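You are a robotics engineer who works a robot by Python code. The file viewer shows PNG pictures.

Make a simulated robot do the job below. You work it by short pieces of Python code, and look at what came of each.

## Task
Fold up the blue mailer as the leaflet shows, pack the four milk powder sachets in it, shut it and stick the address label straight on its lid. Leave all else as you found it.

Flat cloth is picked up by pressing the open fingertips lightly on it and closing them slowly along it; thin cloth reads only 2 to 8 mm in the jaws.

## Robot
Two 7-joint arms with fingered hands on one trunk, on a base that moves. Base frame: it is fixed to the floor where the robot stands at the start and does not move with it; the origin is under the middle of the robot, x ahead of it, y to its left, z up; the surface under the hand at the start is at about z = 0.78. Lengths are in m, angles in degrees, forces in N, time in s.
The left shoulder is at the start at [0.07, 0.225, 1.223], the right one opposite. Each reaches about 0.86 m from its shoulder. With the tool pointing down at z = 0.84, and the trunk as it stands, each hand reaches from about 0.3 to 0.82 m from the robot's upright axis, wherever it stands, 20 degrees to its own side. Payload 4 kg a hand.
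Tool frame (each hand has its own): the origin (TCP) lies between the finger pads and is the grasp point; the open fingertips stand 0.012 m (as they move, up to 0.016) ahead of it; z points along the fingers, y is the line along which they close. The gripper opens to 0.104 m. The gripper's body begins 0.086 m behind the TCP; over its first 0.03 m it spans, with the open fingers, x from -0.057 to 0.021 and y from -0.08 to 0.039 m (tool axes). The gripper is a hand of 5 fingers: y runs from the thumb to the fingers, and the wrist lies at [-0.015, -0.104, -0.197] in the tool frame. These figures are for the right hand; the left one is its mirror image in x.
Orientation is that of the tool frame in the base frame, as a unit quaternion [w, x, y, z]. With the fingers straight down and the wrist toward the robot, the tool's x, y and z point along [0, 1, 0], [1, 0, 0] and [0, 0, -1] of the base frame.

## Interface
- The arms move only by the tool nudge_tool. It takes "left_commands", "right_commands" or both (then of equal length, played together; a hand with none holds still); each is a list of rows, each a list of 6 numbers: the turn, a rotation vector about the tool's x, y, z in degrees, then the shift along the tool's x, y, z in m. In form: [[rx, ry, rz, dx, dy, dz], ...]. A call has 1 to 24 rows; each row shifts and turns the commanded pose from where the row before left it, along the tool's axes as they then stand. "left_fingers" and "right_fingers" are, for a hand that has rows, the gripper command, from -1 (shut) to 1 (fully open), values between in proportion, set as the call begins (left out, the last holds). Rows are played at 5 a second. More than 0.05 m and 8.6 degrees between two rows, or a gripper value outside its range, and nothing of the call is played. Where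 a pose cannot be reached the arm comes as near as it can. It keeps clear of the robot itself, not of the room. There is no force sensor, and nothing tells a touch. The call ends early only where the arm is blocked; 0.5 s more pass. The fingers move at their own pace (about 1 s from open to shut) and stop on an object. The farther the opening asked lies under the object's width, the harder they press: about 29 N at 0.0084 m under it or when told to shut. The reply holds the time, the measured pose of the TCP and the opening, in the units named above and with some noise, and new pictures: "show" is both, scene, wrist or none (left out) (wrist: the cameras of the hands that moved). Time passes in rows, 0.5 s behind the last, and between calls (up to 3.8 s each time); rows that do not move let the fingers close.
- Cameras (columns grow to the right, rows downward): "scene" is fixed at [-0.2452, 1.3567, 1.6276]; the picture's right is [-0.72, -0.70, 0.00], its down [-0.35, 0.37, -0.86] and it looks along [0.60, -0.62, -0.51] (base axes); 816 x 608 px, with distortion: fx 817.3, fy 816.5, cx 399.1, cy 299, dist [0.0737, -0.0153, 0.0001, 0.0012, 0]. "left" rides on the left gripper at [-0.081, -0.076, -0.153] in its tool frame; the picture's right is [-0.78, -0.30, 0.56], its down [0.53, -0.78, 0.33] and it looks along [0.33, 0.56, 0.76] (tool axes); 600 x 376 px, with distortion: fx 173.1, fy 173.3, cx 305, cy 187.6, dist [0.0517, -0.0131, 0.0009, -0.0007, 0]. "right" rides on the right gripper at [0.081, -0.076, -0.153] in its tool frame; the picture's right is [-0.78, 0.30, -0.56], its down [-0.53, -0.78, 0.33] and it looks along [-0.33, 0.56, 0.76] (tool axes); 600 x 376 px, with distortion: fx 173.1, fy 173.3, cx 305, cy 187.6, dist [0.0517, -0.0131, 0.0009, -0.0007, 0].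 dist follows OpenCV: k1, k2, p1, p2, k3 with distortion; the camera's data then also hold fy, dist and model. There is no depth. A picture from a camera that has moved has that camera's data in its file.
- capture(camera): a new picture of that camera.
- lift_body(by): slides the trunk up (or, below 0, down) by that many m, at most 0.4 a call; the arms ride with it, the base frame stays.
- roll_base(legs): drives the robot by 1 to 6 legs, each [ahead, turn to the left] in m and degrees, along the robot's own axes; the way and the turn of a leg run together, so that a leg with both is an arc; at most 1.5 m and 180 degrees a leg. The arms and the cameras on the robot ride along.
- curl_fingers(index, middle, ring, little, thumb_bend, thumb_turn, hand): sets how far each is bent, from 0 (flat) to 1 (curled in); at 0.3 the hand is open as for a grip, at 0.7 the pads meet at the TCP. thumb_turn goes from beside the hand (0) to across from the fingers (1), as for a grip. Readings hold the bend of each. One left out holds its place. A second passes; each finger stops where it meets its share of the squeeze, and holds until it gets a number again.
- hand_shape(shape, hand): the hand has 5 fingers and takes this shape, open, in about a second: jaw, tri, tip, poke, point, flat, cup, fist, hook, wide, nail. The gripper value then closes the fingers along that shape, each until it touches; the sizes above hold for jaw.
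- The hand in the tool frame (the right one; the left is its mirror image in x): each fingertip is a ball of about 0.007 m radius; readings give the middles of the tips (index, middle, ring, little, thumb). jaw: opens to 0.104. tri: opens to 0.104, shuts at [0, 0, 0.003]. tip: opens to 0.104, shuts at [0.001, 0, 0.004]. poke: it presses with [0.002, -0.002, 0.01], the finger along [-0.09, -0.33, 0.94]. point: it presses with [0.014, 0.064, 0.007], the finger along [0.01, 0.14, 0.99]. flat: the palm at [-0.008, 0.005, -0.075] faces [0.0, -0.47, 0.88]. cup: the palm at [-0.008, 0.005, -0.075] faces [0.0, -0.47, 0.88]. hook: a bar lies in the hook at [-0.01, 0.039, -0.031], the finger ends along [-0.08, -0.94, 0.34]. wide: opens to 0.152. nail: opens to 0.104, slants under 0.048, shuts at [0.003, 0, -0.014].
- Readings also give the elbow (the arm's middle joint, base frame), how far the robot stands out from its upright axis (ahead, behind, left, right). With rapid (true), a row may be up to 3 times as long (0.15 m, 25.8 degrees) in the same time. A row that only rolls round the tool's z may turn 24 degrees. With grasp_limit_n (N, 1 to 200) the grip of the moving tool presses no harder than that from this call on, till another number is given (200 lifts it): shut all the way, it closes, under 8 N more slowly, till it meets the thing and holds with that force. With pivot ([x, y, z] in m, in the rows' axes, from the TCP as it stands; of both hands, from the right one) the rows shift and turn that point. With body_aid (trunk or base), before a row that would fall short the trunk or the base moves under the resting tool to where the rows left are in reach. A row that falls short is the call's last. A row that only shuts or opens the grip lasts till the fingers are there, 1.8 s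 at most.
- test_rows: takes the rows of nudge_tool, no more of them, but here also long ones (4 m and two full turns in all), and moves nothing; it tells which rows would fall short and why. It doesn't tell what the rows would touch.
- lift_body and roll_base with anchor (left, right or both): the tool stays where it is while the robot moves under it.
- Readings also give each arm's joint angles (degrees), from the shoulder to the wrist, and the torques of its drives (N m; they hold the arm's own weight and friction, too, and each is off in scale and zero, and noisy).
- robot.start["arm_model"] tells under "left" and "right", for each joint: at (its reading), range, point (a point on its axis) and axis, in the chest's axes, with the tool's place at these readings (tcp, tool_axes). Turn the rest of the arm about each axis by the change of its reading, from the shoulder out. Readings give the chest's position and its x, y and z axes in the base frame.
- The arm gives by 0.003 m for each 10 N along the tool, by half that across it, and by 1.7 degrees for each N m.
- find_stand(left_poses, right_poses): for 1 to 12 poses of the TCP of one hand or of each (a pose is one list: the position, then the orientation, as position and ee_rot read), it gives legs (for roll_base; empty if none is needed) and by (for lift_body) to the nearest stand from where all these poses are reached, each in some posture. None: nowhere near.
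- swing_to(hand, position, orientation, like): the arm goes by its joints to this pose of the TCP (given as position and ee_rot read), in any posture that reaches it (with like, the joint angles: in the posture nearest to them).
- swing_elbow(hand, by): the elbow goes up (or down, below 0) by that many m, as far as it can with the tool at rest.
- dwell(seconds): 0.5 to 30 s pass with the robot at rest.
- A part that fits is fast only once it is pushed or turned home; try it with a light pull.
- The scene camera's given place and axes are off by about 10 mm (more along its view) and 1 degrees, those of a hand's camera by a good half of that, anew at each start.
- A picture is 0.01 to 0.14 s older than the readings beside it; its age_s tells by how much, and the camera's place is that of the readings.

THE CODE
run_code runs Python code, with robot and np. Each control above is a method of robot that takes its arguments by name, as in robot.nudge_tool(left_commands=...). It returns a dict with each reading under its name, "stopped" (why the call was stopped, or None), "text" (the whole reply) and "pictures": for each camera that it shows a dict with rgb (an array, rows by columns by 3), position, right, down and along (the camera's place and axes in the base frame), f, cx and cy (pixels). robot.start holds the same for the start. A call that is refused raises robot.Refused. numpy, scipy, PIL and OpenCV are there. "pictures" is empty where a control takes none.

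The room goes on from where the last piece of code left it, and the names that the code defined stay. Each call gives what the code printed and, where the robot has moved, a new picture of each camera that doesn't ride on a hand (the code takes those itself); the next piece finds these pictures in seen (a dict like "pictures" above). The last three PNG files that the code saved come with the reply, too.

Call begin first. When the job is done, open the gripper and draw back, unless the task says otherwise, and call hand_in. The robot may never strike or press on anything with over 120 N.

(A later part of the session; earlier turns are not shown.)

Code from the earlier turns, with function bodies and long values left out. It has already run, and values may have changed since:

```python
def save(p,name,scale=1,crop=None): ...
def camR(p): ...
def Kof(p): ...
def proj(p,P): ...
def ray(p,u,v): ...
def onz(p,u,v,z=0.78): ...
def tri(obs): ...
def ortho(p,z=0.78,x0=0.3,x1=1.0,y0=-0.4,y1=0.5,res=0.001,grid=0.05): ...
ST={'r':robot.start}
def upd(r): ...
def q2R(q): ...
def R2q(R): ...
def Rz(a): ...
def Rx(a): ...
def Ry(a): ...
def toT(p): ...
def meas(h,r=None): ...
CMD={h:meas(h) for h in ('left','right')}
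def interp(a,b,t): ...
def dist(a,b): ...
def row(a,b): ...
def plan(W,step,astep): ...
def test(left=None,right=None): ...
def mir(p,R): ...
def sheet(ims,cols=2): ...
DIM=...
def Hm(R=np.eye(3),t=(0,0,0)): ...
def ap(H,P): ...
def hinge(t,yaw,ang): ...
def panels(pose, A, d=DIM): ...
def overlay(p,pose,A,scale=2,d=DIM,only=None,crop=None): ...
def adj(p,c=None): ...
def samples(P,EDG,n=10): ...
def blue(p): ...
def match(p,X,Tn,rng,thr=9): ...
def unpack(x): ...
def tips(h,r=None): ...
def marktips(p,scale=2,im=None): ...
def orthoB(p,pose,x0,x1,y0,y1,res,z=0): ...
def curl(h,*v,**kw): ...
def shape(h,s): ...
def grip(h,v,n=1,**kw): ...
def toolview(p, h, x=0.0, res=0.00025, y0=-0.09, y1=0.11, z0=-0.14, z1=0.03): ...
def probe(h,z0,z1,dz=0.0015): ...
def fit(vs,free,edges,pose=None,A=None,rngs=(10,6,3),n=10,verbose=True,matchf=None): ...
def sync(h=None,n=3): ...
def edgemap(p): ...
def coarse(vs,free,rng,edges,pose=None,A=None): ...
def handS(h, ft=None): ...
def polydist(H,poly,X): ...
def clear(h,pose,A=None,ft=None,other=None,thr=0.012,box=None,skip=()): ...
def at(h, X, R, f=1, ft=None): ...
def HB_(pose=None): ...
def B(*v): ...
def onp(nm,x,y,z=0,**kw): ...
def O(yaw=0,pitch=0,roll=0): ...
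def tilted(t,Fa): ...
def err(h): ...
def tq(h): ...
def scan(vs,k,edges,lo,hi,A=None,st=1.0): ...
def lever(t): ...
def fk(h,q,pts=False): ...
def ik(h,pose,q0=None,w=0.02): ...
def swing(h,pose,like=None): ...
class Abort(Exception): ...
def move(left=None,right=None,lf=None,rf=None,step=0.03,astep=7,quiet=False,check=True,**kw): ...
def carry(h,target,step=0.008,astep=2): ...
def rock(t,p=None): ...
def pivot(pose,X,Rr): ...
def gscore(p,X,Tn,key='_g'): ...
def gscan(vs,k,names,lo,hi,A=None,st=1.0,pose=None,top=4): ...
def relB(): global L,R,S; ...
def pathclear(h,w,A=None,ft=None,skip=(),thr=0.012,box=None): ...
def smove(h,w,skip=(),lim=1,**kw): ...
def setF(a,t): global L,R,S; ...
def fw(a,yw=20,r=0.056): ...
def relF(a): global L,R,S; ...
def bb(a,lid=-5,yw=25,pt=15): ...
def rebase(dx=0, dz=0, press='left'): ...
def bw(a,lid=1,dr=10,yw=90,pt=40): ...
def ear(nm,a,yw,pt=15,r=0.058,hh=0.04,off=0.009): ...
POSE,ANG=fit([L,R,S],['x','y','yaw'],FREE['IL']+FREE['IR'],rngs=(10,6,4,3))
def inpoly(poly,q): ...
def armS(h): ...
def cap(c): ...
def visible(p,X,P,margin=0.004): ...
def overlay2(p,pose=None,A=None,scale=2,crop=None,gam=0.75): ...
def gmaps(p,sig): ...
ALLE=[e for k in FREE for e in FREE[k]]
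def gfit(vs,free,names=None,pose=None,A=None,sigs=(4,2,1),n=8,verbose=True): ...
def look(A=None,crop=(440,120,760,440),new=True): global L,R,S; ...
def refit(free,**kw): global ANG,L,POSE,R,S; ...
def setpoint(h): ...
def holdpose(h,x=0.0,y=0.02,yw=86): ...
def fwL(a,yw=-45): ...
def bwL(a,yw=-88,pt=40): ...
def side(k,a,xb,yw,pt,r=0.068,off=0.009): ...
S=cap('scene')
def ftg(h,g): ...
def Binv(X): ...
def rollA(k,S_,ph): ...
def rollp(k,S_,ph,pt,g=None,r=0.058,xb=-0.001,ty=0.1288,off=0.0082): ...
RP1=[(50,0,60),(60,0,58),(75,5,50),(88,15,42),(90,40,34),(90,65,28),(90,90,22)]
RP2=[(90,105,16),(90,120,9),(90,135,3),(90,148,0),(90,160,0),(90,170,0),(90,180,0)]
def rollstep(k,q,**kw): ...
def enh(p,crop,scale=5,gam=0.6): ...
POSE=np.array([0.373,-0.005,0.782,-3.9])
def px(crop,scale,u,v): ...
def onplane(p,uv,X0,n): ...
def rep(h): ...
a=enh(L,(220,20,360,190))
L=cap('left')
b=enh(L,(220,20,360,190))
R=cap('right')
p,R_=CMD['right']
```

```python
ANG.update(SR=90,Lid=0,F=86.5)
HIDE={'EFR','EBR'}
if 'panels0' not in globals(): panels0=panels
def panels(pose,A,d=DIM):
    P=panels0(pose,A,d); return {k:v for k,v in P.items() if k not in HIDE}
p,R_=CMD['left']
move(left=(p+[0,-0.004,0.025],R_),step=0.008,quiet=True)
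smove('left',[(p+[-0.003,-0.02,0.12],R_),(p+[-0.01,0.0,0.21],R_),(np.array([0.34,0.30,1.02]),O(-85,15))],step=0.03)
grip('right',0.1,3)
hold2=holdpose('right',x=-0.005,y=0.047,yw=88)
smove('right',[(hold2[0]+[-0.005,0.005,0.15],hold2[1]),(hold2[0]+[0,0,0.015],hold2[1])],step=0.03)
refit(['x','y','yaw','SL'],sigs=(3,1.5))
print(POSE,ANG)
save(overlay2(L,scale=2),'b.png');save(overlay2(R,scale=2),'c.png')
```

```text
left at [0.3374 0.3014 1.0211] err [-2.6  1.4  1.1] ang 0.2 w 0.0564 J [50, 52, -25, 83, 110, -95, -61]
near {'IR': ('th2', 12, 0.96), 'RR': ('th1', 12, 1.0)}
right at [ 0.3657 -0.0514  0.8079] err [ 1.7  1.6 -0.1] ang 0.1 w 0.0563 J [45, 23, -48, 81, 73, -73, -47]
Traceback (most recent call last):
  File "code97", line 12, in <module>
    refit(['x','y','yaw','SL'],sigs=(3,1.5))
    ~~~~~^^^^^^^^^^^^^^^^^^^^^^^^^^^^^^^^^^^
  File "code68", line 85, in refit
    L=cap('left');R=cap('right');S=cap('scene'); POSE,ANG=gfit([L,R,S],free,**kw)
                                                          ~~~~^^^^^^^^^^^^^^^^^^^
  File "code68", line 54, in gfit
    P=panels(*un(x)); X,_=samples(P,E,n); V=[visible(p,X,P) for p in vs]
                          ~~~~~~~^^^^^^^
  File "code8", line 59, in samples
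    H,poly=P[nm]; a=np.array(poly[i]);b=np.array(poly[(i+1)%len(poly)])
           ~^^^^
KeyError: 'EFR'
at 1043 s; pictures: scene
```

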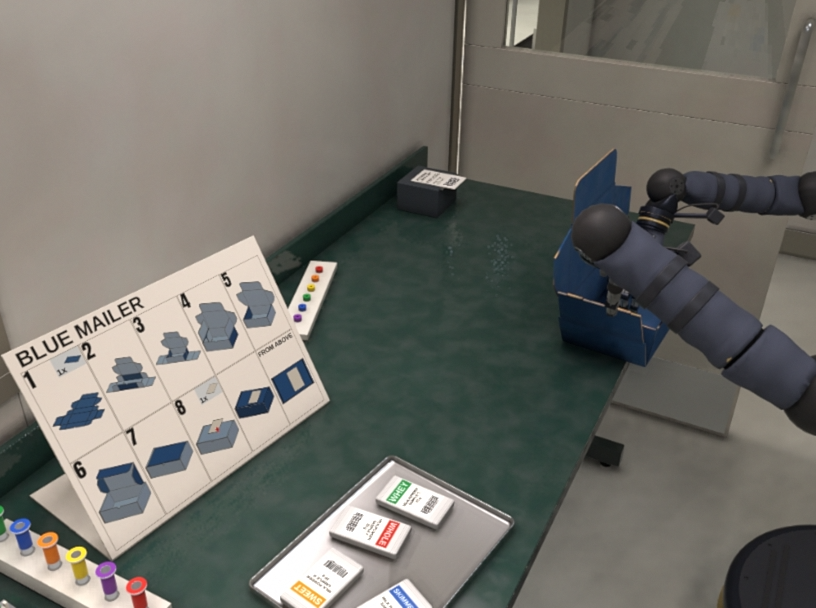

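```python
print(ALLE)
ALLE0=list(ALLE)
ALLE=[e for e in ALLE0 if e[0] not in HIDE and e[0] not in ('IR','RR')]
refit(['x','y','yaw','SL'],sigs=(3,1.5))
print(POSE,ANG)
hold2=holdpose('right',x=-0.005,y=0.047,yw=88)
move(right=[(hold2[0]+[0,0,-0.009],hold2[1])],step=0.006)
grip('left',0.32,3)
p0,_=rollp('L',48,0,60,g=0.32)
w=[(p0[0]+[0,0.04,0.03],p0[1]),p0]
print(pathclear('left',w))
smove('left',w,step=0.025)
L=cap('left');R=cap('right')
save(overlay2(L,scale=2),'b.png');save(overlay2(R,scale=2),'c.png')
```

```text
[('F', 1), ('F', 6), ('T', 0), ('T', 3), ('T', 6), ('DL', 2), ('DL', 3), ('DL', 4), ('DR', 2), ('DR', 3), ('DR', 4), ('SL', 0), ('SL', 2), ('SR', 0), ('SR', 2), ('IL', 0), ('IL', 1), ('IL', 2), ('IR', 0), ('IR', 1), ('IR', 2), ('EFL', 0), ('EFL', 2), ('EFL', 3), ('EFL', 4), ('EFR', 0), ('EFR', 2), ('EFR', 3), ('EFR', 4), ('EBL', 0), ('EBL', 2), ('EBL', 3), ('EBL', 4), ('EBR', 0), ('EBR', 2), ('EBR', 3), ('EBR', 4)]
gfit 3.11 {'x': 0.3734, 'y': -0.0057, 'yaw': -3.8, 'SL': 61.5}
[ 0.3734 -0.0057  0.782  -3.7875] {'F': 86.5, 'B': 87.125, 'Lid': 0, 'T': 0, 'DL': 0, 'DR': 6.5, 'EFL': 90.625, 'EFR': 90, 'EBL': 89.875, 'EBR': 90, 'SL': 61.5, 'SR': 90, 'RL': 0, 'RR': 90, 'IL': 0, 'IR': 90}
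right at [ 0.3661 -0.0516  0.7952] err [ 0.8  0.7 11.2] ang 0.6 w 0.056 J [45, 22, -48, 78, 73, -72, -49]
{}
Traceback (most recent call last):
  File "code99", line 12, in <module>
    smove('left',w,step=0.025)
    ~~~~~^^^^^^^^^^^^^^^^^^^^^
  File "code53", line 12, in smove
    return move(**{h:w},**kw)
  File "code40", line 12, in move
    if 'every row is in reach' not in t: raise Abort(t[:500])
                                         ^^^^^^^^^^^^^^^^^^^^
Abort: left hand would fall short: row 7 (row 7: joint 6 at its end (1 is at the shoulder); short by 0.014 m and 5.0 degrees; the last pose is in reach with the trunk moved by -0.05 m; with body_aid the robot looks for a place from which the rows are in reach)
left fingertips at the last pose, as now bent (base frame): [[0.295, 0.311, 0.885], [0.312, 0.315, 0.886], [0.328, 0.321, 0.888], [0.34, 0.334, 0.895], [0.293, 0.355, 0.813]]
at 1046 s; pictures: scene
```

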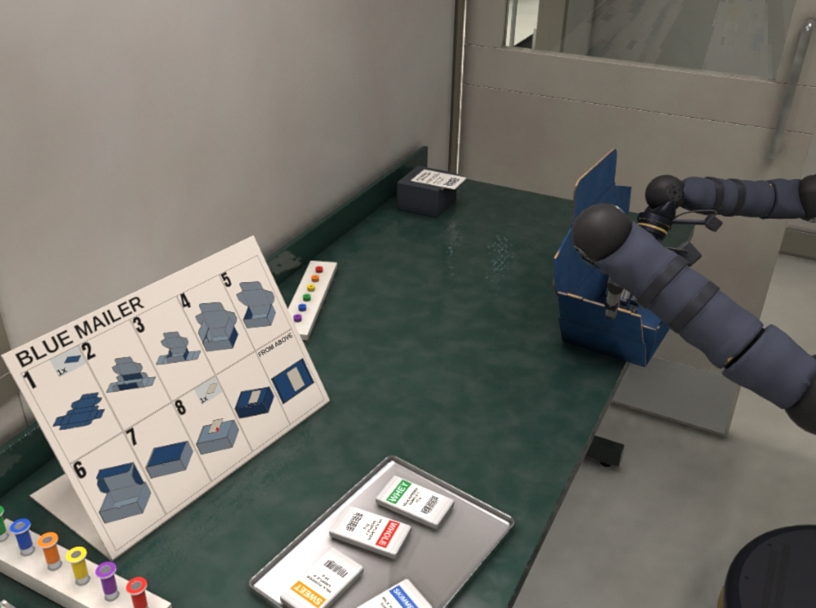

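```python
def rollp(k,S_,ph,pt,g=None,r=0.058,xb=-0.001,ty=0.1288,off=0.0082,yw=90):
    h='left' if k=='L' else 'right'; s=1 if k=='L' else -1
    X=onp('I'+k,r,-s*xb,-off,**{'S'+k:S_,'R'+k:ph/2,'I'+k:ph/2})
    if g is None:
        yf=s*Binv(X)[0][1]; d=(ty-yf)/np.cos(np.radians(pt)); g=((d-0.0005)/2-0.007)/0.026-1
    return at(h,X,O(POSE[3]-s*yw,pt),1,ftg(h,g)),g
YW=[72,74,80,86,90,90,90]
p0,_=rollp('L',48,0,56,g=0.32,yw=72)
w=[(p0[0]+[-0.01,0.035,0.03],p0[1]),p0]
w2=[rollp('L',*q,g=0.32,yw=y)[0] for q,y in list(zip(RP1,YW))[1:]]
print(pathclear('left',w))
print(test(left=w+w2))
```

```text
{}
every row is in reach
left fingertips at the last pose, as now bent (base frame): [[0.33, 0.148, 0.877], [0.347, 0.152, 0.877], [0.363, 0.156, 0.881], [0.376, 0.163, 0.893], [0.32, 0.226, 0.846]]
{'stopped': None, 'text': 'every row is in reach\nleft fingertips at the last pose, as now bent (base frame): [[0.33, 0.148, 0.877], [0.347, 0.152, 0.877], [0.363, 0.156, 0.881], [0.376, 0.163, 0.893], [0.32, 0.226, 0.846]]', 'every row is in reach': '', 'left fingertips at the last pose, as now bent (base frame)': [[0.33, 0.148, 0.877], [0.347, 0.152, 0.877], [0.363, 0.156, 0.881], [0.376, 0.163, 0.893], [0.32, 0.226, 0.846]], 'pictures': {}}
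at 1046 s; pictures: scene
```

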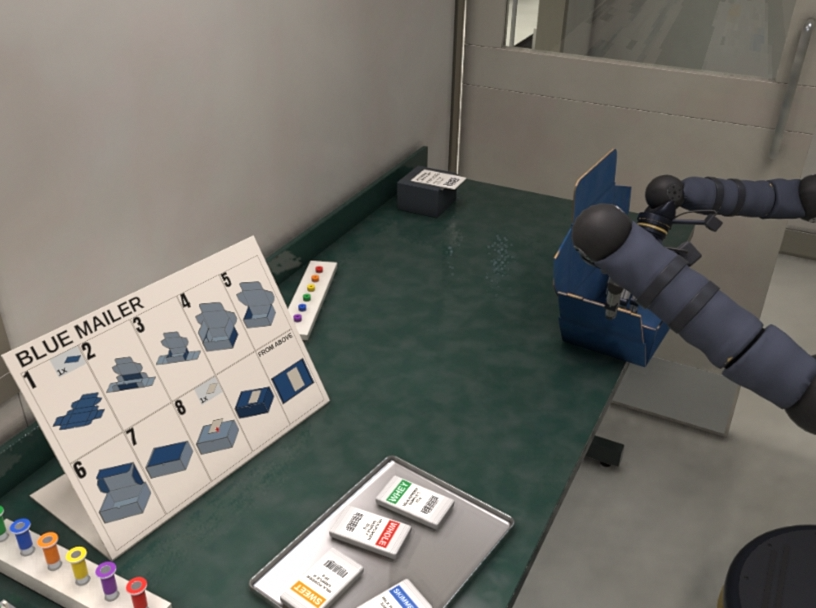

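```python
skL=('SL','RL','IL','EFL','EBL')
smove('left',w,step=0.025)
smove('left',w2[:4],skip=skL,step=0.012,astep=4)
ANG.update(SL=90,RL=20,IL=20)
refit(['y','RL','IL'],sigs=(4,2))
rep('left')
save(overlay2(L,scale=2),'b.png');save(overlay2(R,scale=2),'c.png')
```

```text
left at [0.3709 0.242  0.8526] err [ 0.9  0.8 -0.5] ang 0.3 w 0.0677 J [28, 32, -11, 54, 127, -86, -99]
left at [0.37   0.119  0.9012] err [0.4 0.5 1.5] ang 0.5 w 0.0681 J [42, 29, -31, 70, 111, -83, -79]
gfit 2.46 {'y': -0.0052, 'RL': 21.5, 'IL': 20.0}
w 0.0681 idx [-0.0175  0.0878  0.1393] mid [-0.0007  0.0876  0.1397] ring [0.016  0.0887 0.1433] th [-0.0106  0.1575  0.0924] err [0.4 0.5 1.5]
at 1052 s; pictures: scene, b.png, c.png
```

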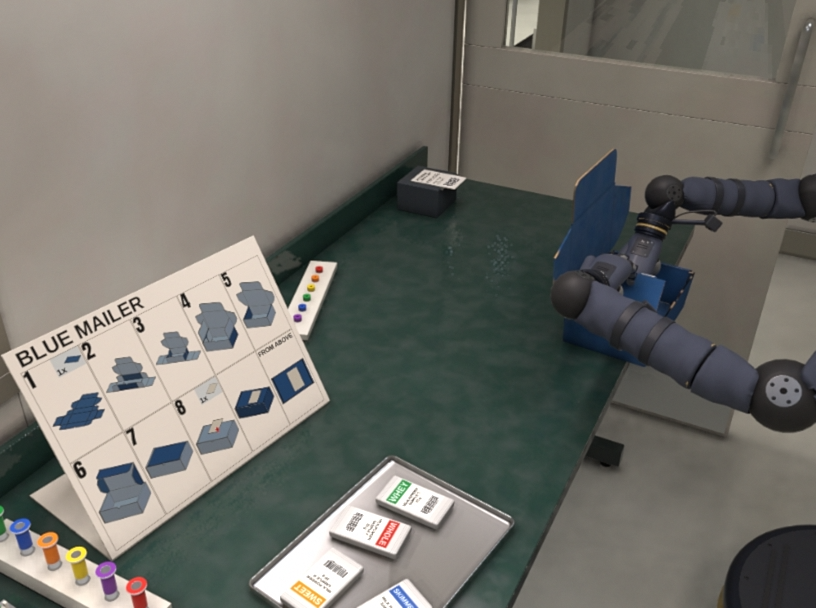

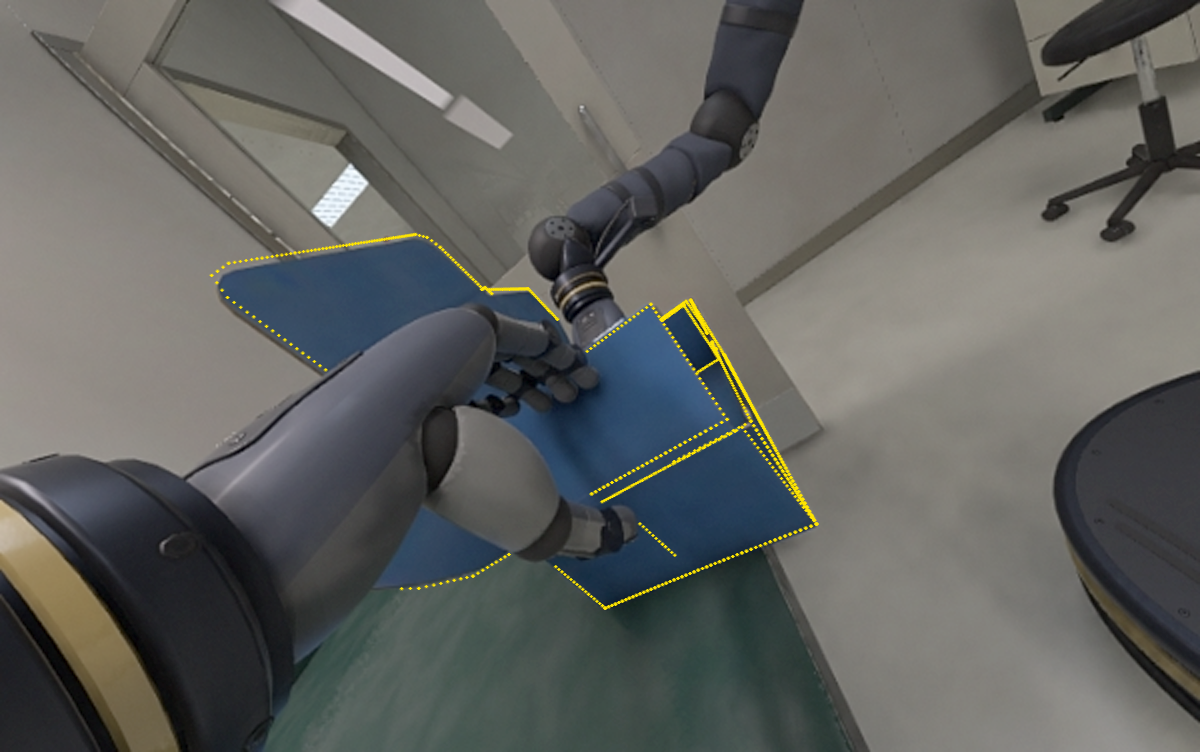

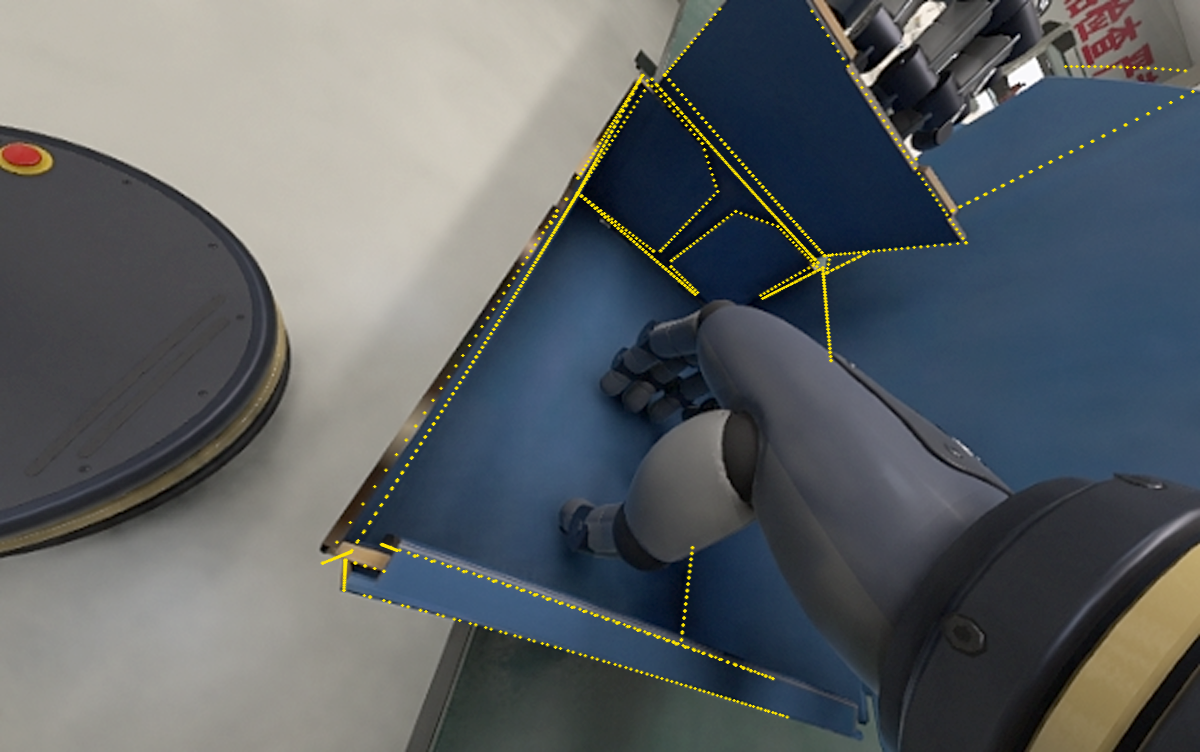

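```python
smove('left',[rollp('L',90,65,28,g=0.4,r=0.061)[0],rollp('L',90,90,22,g=0.4,r=0.062)[0]],skip=skL,step=0.01,astep=4,lf=0.4)
for q,r_ in zip(RP2[:5],(0.062,0.061,0.060,0.058,0.056)): rollstep('L',q,ty=0.1305,r=r_)
R=cap('right');L=cap('left')
save(enh(R,(250,20,420,190),5),'b.png');save(enh(L,(255,130,385,260),6),'c.png')
```

```text
left at [0.3668 0.0902 0.865 ] err [-0.9 -0.5  1.2] ang 0.6 w 0.0733 J [44, 28, -38, 74, 100, -78, -73]
(90, 105, 16) g 0.27 w 0.0666 mid [-0.0011  0.0536  0.0784] th [-0.0121  0.132   0.0563] err [-0.4 -0.6  0.8]
(90, 120, 9) g 0.14 w 0.0462 mid [0.001  0.0687 0.064 ] th [-0.0107  0.128   0.0538] err [1.7 3.5 2.7]
(90, 135, 3) g -0.03 w 0.0507 mid [-0.0002  0.0673  0.0506] th [-0.0121  0.1309  0.0459] err [ 0.3 -0.2  1.9]
(90, 148, 0) g -0.23 w 0.0465 mid [-0.0014  0.0707  0.0402] th [-0.011   0.1302  0.0405] err [ 0.  -0.6  1.7]
(90, 160, 0) g -0.44 w 0.0367 mid [-0.0009  0.0835  0.0355] th [-0.0119  0.1297  0.0363] err [ 0.3 -0.1  1.7]
at 1059 s; pictures: scene, b.png, c.png
```

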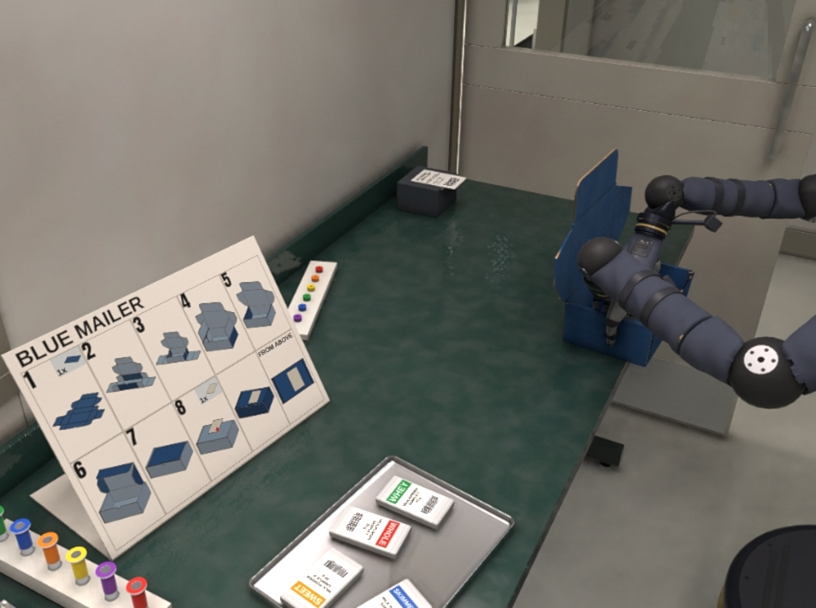

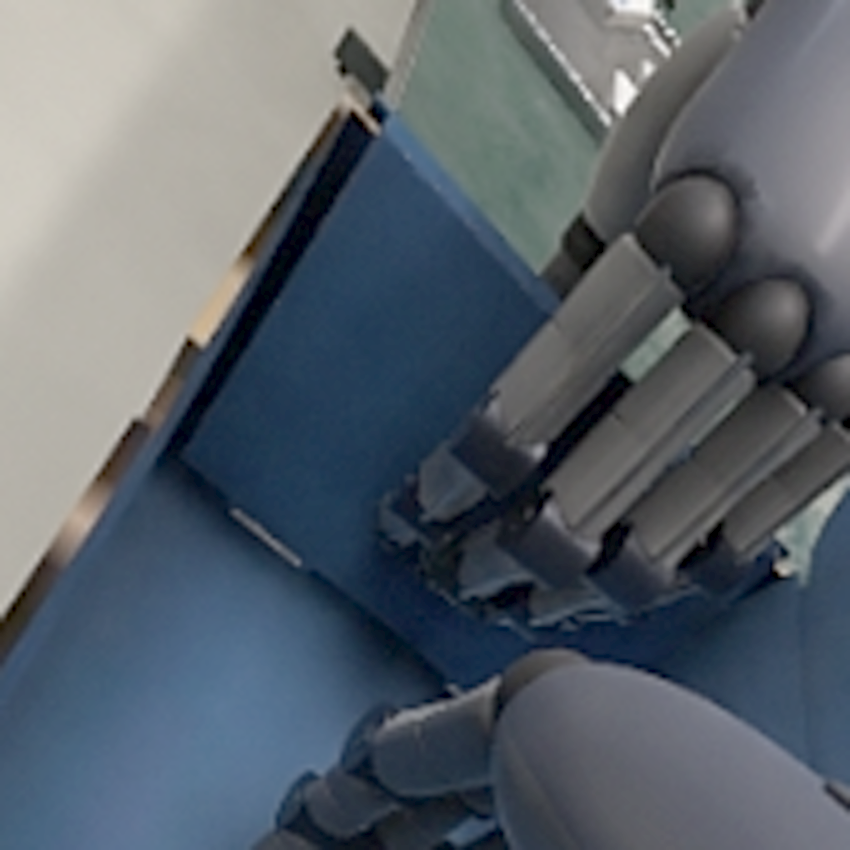

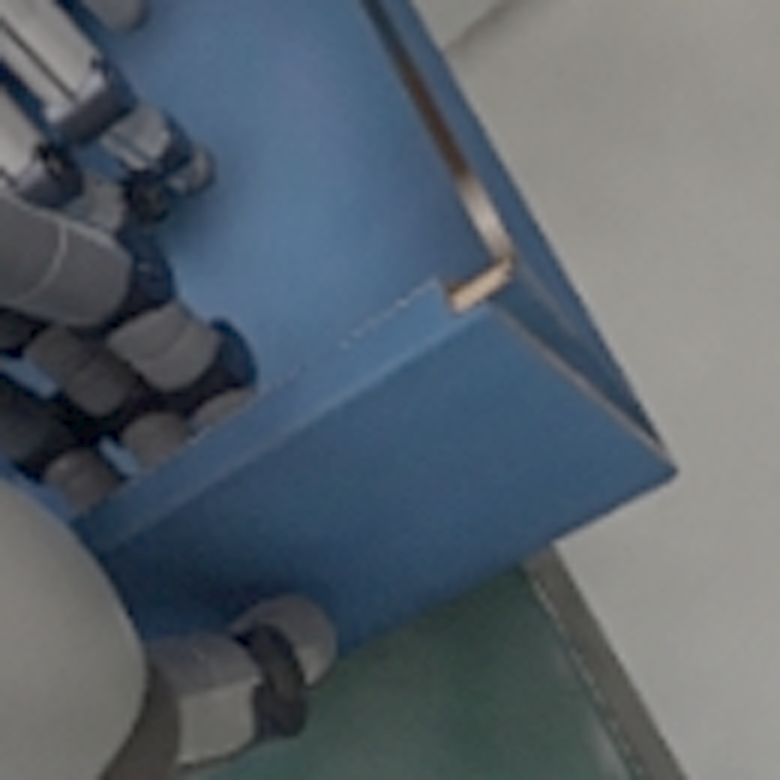

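```python
p,R_=CMD['left']; b0=Binv(p)[0]; print(b0)
move(left=(B(b0[0],0.1125,b0[2]+0.001),R_),lf=-0.65,step=0.002,quiet=True); rep('left')
move(left=(B(b0[0],0.1165,b0[2]+0.003),R_),lf=-0.85,step=0.0015,quiet=True); rep('left')
R=cap('right'); a=enh(R,(250,20,390,190))
move(left=(B(b0[0],0.1170,b0[2]+0.002),R_),lf=-1,step=0.0005,quiet=True); rep('left')
R=cap('right'); b=enh(R,(250,20,390,190))
save(np.hstack([a,b]),'b.png')
```

```text
[-0.012   0.1084  0.0366]
w 0.0202 idx [-0.017   0.0974  0.0346] mid [-0.0003  0.0957  0.0347] ring [0.0168 0.0974 0.0399] th [-0.0128  0.1289  0.036 ] err [0.5 1.5 0.1]
w 0.0167 idx [-0.0174  0.1018  0.035 ] mid [-0.0022  0.1027  0.0346] ring [0.0135 0.1017 0.0382] th [-0.0135  0.1292  0.0367] err [-1.   0.7 -1.4]
w 0.0104 idx [-0.0169  0.1097  0.0362] mid [-0.0029  0.1099  0.0365] ring [0.0143 0.1081 0.0401] th [-0.0132  0.1287  0.0377] err [-0.7  2.4  0.4]
at 1063 s; pictures: scene, b.png
```

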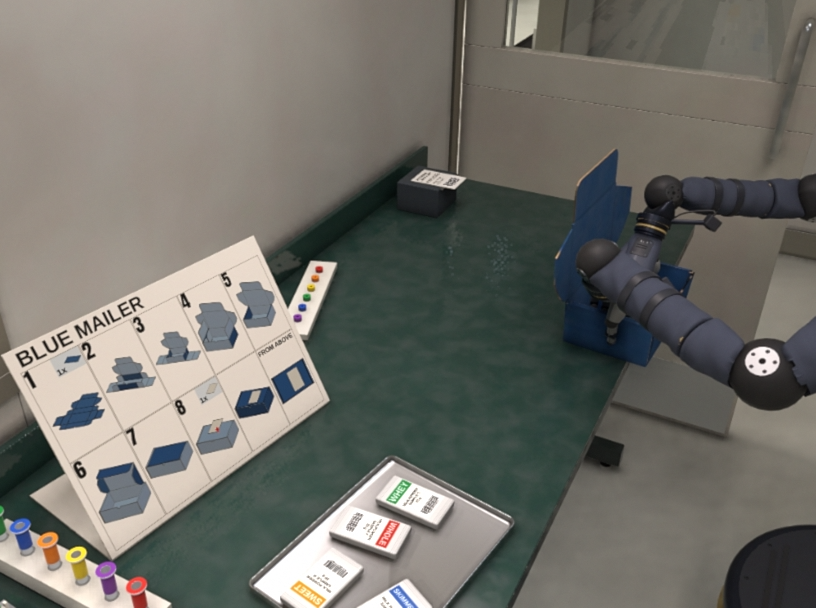

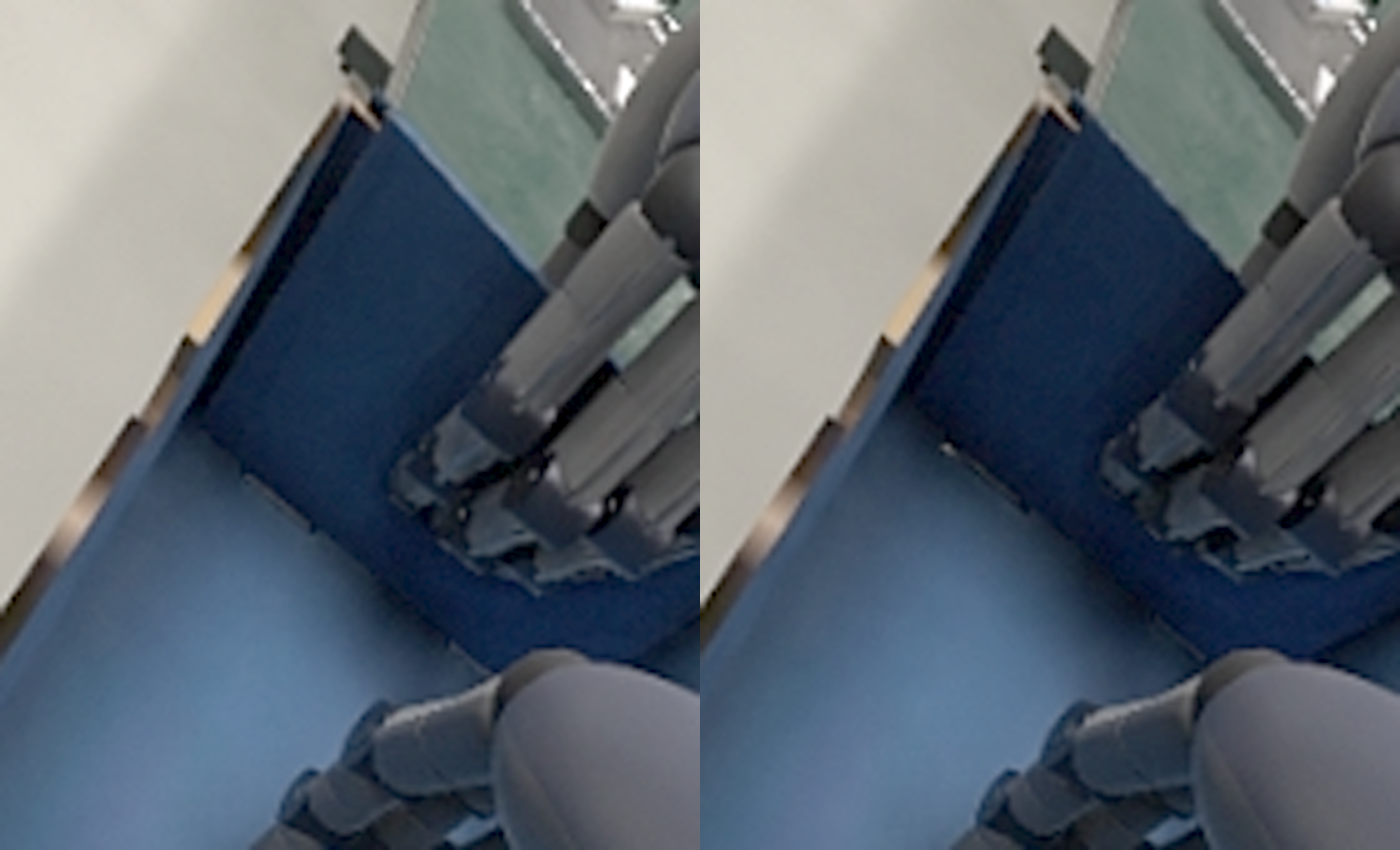

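```python
move(left=(B(b0[0],0.1180,b0[2]-0.005),R_),step=0.002,quiet=True); rep('left')
upd(robot.dwell(seconds=8))
R=cap('right'); a=enh(R,(250,20,390,190))
move(left=(B(b0[0],0.1180,b0[2]+0.000),R_),step=0.003,quiet=True)
grip('left',-0.3,4); rep('left')
ANG.update(SL=90,RL=90,IL=90,EFL=90,EBL=90); HIDE|={'EFL','EBL'}
ALLE=[e for e in ALLE0 if e[0] not in HIDE and e[0] not in ('IR','RR','IL','RL')]
p,R_=CMD['left']
smove('left',[(p+[0,0,0.09],R_),(np.array([0.32,0.20,0.96]),O(-70,15))],skip=('SL','RL','IL'),step=0.025)
R=cap('right'); b=enh(R,(250,20,390,190))
save(np.hstack([a,b]),'b.png')
refit(['x','y','yaw','F','B'],sigs=(3,1.5))
save(overlay2(L,scale=4,crop=(200,30,420,250)),'c.png')
```

```text
w 0.0104 idx [-0.0171  0.1099  0.0349] mid [-0.0031  0.1102  0.0353] ring [0.0141 0.1084 0.0389] th [-0.0134  0.1289  0.0364] err [-1.   1.7  6.1]
w 0.0376 idx [-0.0179  0.0922  0.0322] mid [-0.0011  0.0917  0.0317] ring [0.0165 0.0918 0.0362] th [-0.0127  0.1442  0.0331] err [ 0.1 -1.2 -0.7]
left at [0.3164 0.1975 0.9608] err [-3.6 -2.5  0.8] ang 0.2 w 0.0376 J [36, 53, -27, 107, 96, -69, -38]
gfit 2.95 {'x': 0.373, 'y': -0.0052, 'yaw': -3.8, 'F': 88.0, 'B': 87.1}
at 1078 s; pictures: scene, b.png, c.png
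```

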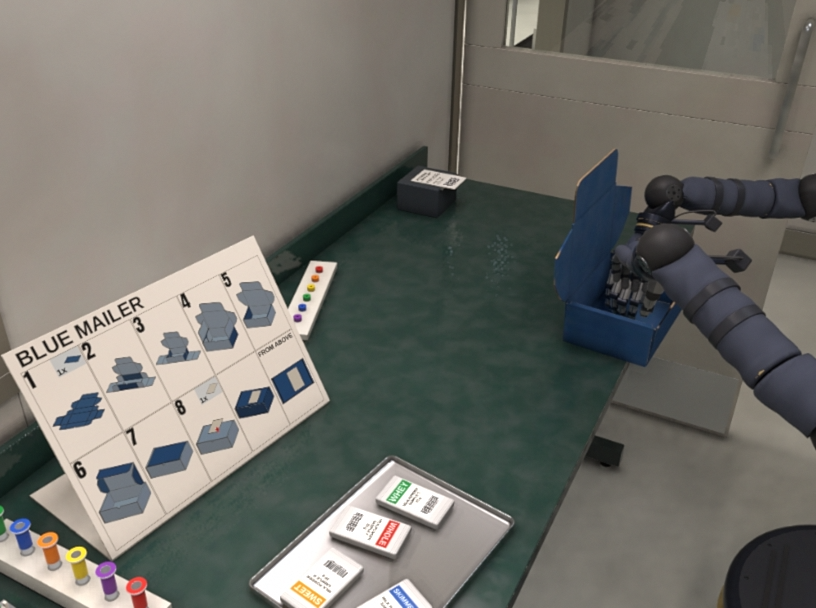

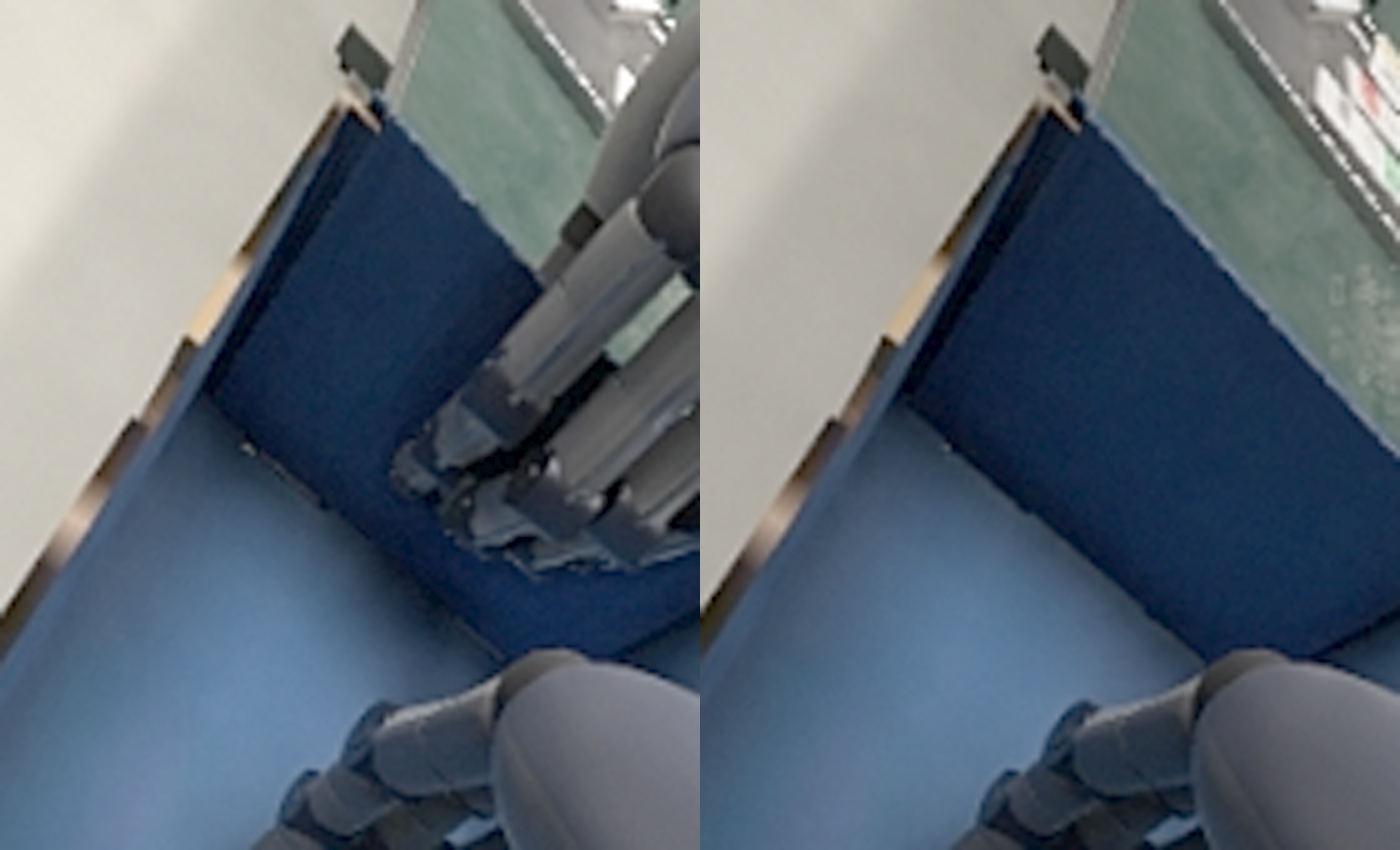

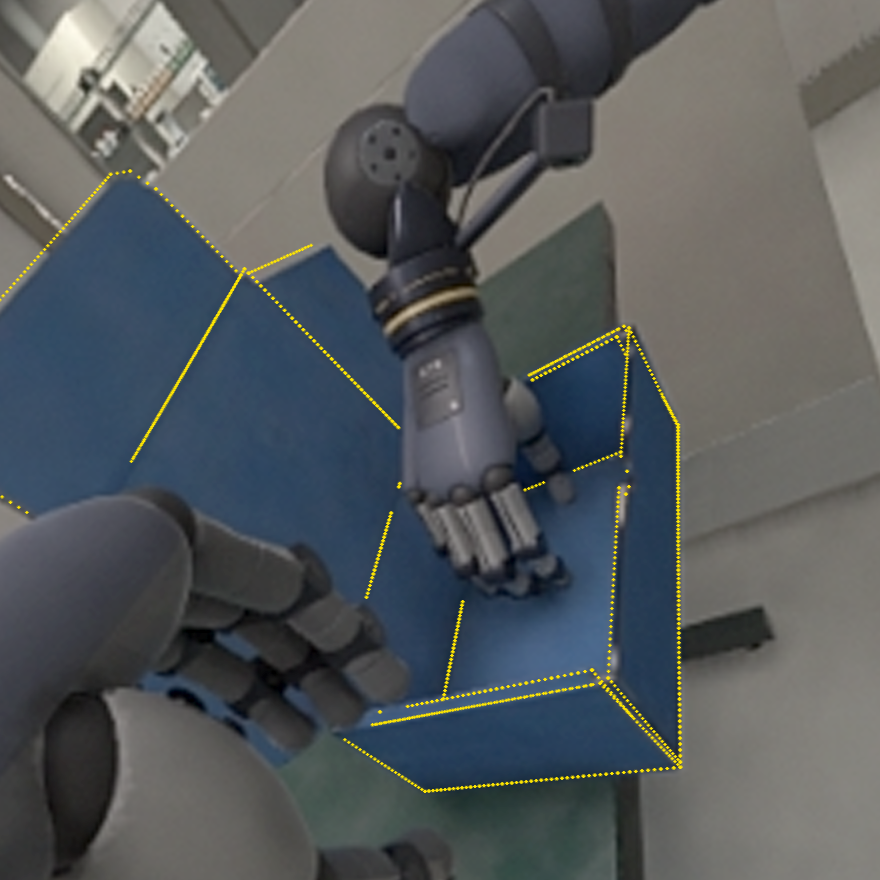

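```python
pin=(B(-0.012,0.1178,0.045),O(POSE[3]-90,0))
smove('left',[(pin[0]+[0,0,0.075],pin[1]),pin],skip=('SL','RL','IL'),step=0.02)
grip('left',-1,5); rep('left')
p,R_=CMD['right']
move(right=(p+[0,0.004,0.025],R_),step=0.008,quiet=True)
smove('right',[(p+[-0.003,0.015,0.125],R_),(np.array([0.28,-0.22,0.98]),O(55,15))],step=0.03)
tgt=np.array([0.44,0.10,0.782,0.0])
Hn=HB_(tgt)@np.linalg.inv(HB_()); p,R_=CMD['left']
test(left=(ap(Hn,p)[0],Hn[:3,:3]@R_))
print(ST['r']['text'][:1500])
```

```text
left at [0.3663 0.1125 0.828 ] err [-2.5 -0.6  1. ] ang 0.5 w 0.0376 J [49, 28, -48, 77, 83, -80, -62]
w 0.0037 idx [-0.0206  0.1103  0.0427] mid [-0.0026  0.1088  0.0438] ring [0.013  0.1097 0.0468] th [-0.0141  0.1276  0.0444] err [-2.6 -0.8  1.4]
right at [ 0.28   -0.2203  0.9795] err [ 0.  -0.3 -0.5] ang 0.2 w 0.0575 J [20, 63, -13, 123, 88, -60, -19]
every row is in reach
left fingertips at the last pose, as now bent (base frame): [[0.348, 0.316, 0.823], [0.364, 0.322, 0.824], [0.379, 0.327, 0.828], [0.394, 0.332, 0.841], [0.348, 0.336, 0.825]]
time: 1086.7
left_position: [0.3227, 0.2086, 0.8298]
left_ee_rot: [0.0, 0.995, 0.104, 0.001]
left_width: 0.0036
left_shape: jaw
left_bend: [0.7, 0.7, 0.7, 0.71, 0.66, 1.0]
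left_fingertips: [[-0.0065, 0.0075, 0.0035], [0.0109, 0.0064, 0.003], [0.0275, 0.0055, 0.0002], [0.0421, 0.0039, -0.0127], [-0.0011, -0.0108, 0.0018]]
left_joint angles: [49.6, 28.5, -49.2, 77.2, 84.1, -79.1, -62.0]
left_joint torques: [14.8, 2.52, 5.65, 3.32, 0.03, 0.42, 0.05]
left_elbow: [0.0151, 0.3896, 0.9944]
right_position: [0.3294, -0.1357, 0.9795]
right_ee_rot: [0.023, 0.165, 0.977, 0.13]
right_width: 0.0575
right_shape: jaw
right_bend: [0.48, 0.48, 0.48, 0.48, 0.48, 1.0]
right_fingertips: [[0.0067, 0.0353, 0.0041], [-0.0117, 0.0363, 0.0039], [-0.0288, 0.0364, 0.0001], [-0.0421, 0.0379, -0.0115], [-0.0013, -0.037, 0.0033]]
right_joint angles: [19.7, 63.0, -13.2, 122.6, 87.9, -60.3, -18.9]
right_joint torques: [9.91, 8.18, 6.7, 2.36, 0.18, 0.93, -0.12]
right_elbow: [0.1002, -0.5084, 1.0404]
right joints allow a turn about the tool's z of: [150.0, -180.0]
trunk travel left (down, up): [-0.673, 0.267]
robot x, y, heading: [-0.1739, -0.0498, 16.0]
stands out: [0.624, 0.27, 0.451, 0.597]
chest position: [-0.1754, -0.0503, 1.1807]
chest axes: [[0.9609, 0.277, 0.0], [-0.277, 0.9609, -0.0001], [-0.0001, 0.0001, 1.0]]
at 1087 s; pictures: scene
```

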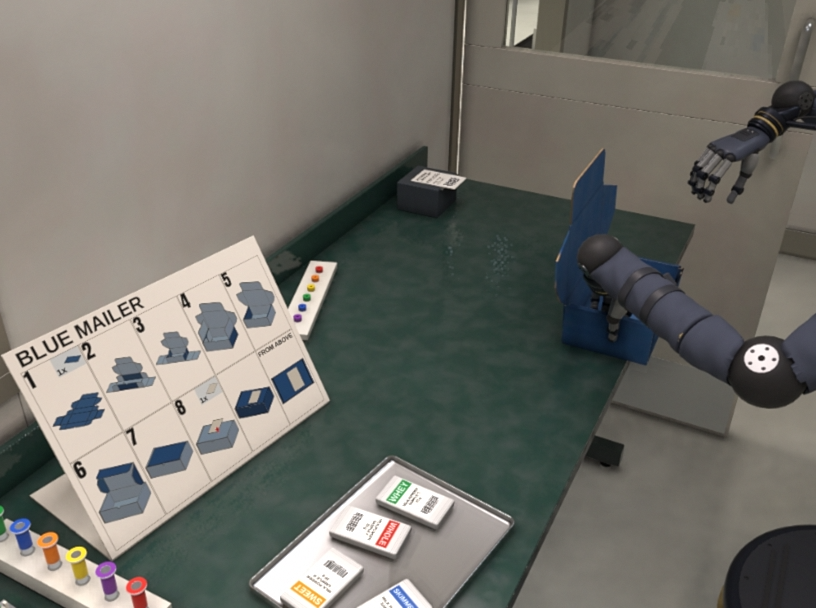

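```python
P0=POSE.copy()
POSE=np.array([0.383,-0.005,0.782,2.0])
refit(['x','y','yaw'],sigs=(6,3,1.5))
save(overlay2(S,scale=3,crop=(520,130,760,400)),'a.png');save(overlay2(R,scale=2),'c.png')
print(POSE); rep('left')
```

```text
gfit 2.98 {'x': 0.3834, 'y': -0.0039, 'yaw': 1.2}
[ 0.3834 -0.0039  0.782   1.2125]
w 0.0036 idx [-0.0207  0.1101  0.0443] mid [-0.0033  0.1097  0.0448] ring [0.0133 0.1091 0.0477] th [-0.0137  0.1279  0.046 ] err [-1.5 -0.2  2.8]
at 1087 s; pictures: a.png, c.png
```

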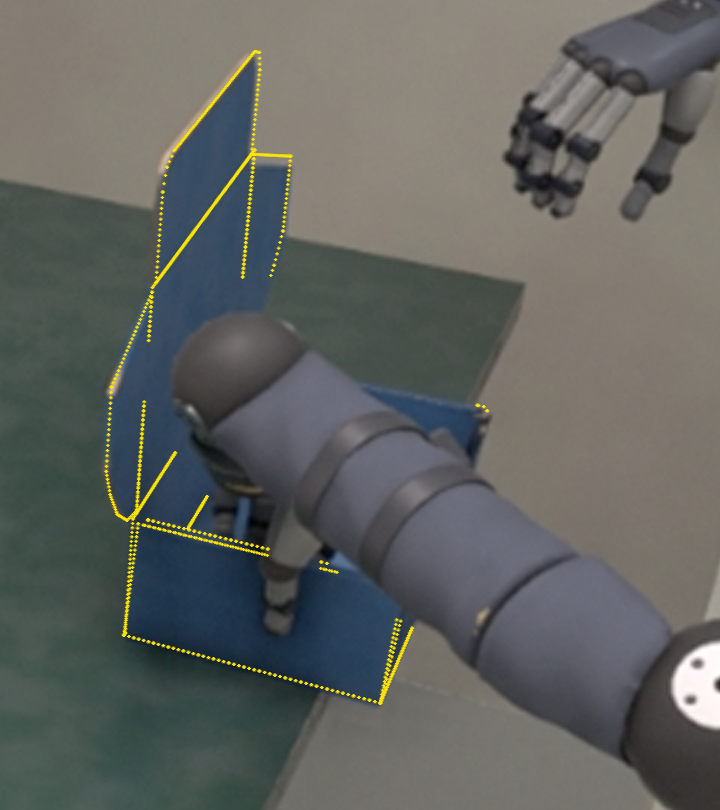

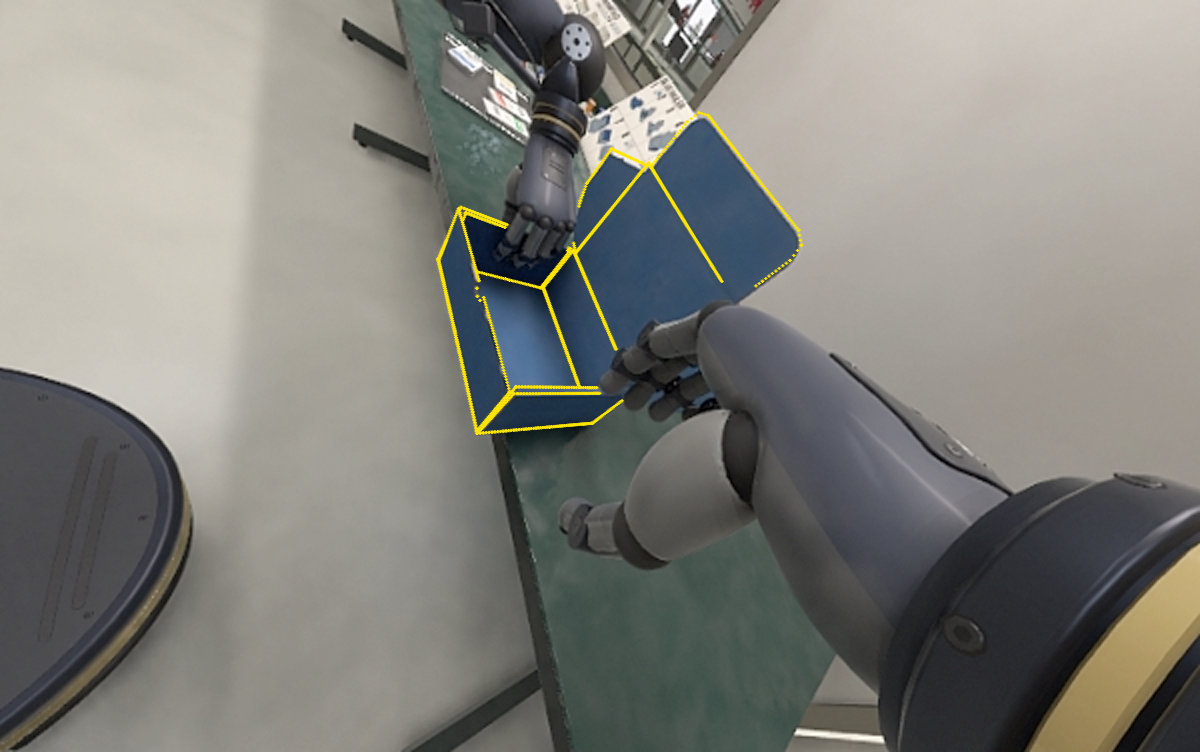

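```python
p,R_=CMD['left']; move(left=(p+[0,0,0.003],R_),quiet=True)
carry('left',tgt,step=0.012)
POSE=tgt.copy()
p,R_=CMD['left']; move(left=(p+[0,0,-0.003],R_),quiet=True)
grip('left',-0.3,4)
p,R_=CMD['left']
smove('left',[(p+[-0.003,0,0.08],R_),(np.array([0.36,0.36,0.98]),O(-45,10))],skip=('SL','RL','IL'),step=0.025)
refit(['x','y','yaw','F','B'],sigs=(4,2,1.5))
print(POSE,ANG)
save(overlay2(S,scale=3,crop=(480,130,740,420)),'a.png')
save(S,'b.png',4,(240,440,530,608))
save(overlay2(L,scale=2),'c.png')
```

```text
left at [0.4272 0.2174 0.8311] err [-0.7  0.1  1.1] ang 0.4 w 0.0035 J [57, 28, -46, 53, 88, -87, -83]
left at [0.3579 0.3589 0.9805] err [-2.1 -1.1  0.5] ang 0.4 w 0.0386 J [35, 68, -23, 97, 97, -64, -32]
gfit 2.91 {'x': 0.443, 'y': 0.1, 'yaw': 0.9, 'F': 87.0, 'B': 87.1}
[0.443  0.1    0.782  0.9375] {'F': 87.0, 'B': 87.125, 'Lid': 0, 'T': 0, 'DL': 0, 'DR': 6.5, 'EFL': 90, 'EFR': 90, 'EBL': 90, 'EBR': 90, 'SL': 90, 'SR': 90, 'RL': 90, 'RR': 90, 'IL': 90, 'IR': 90}
at 1096 s; pictures: scene, a.png, b.png, c.png
```

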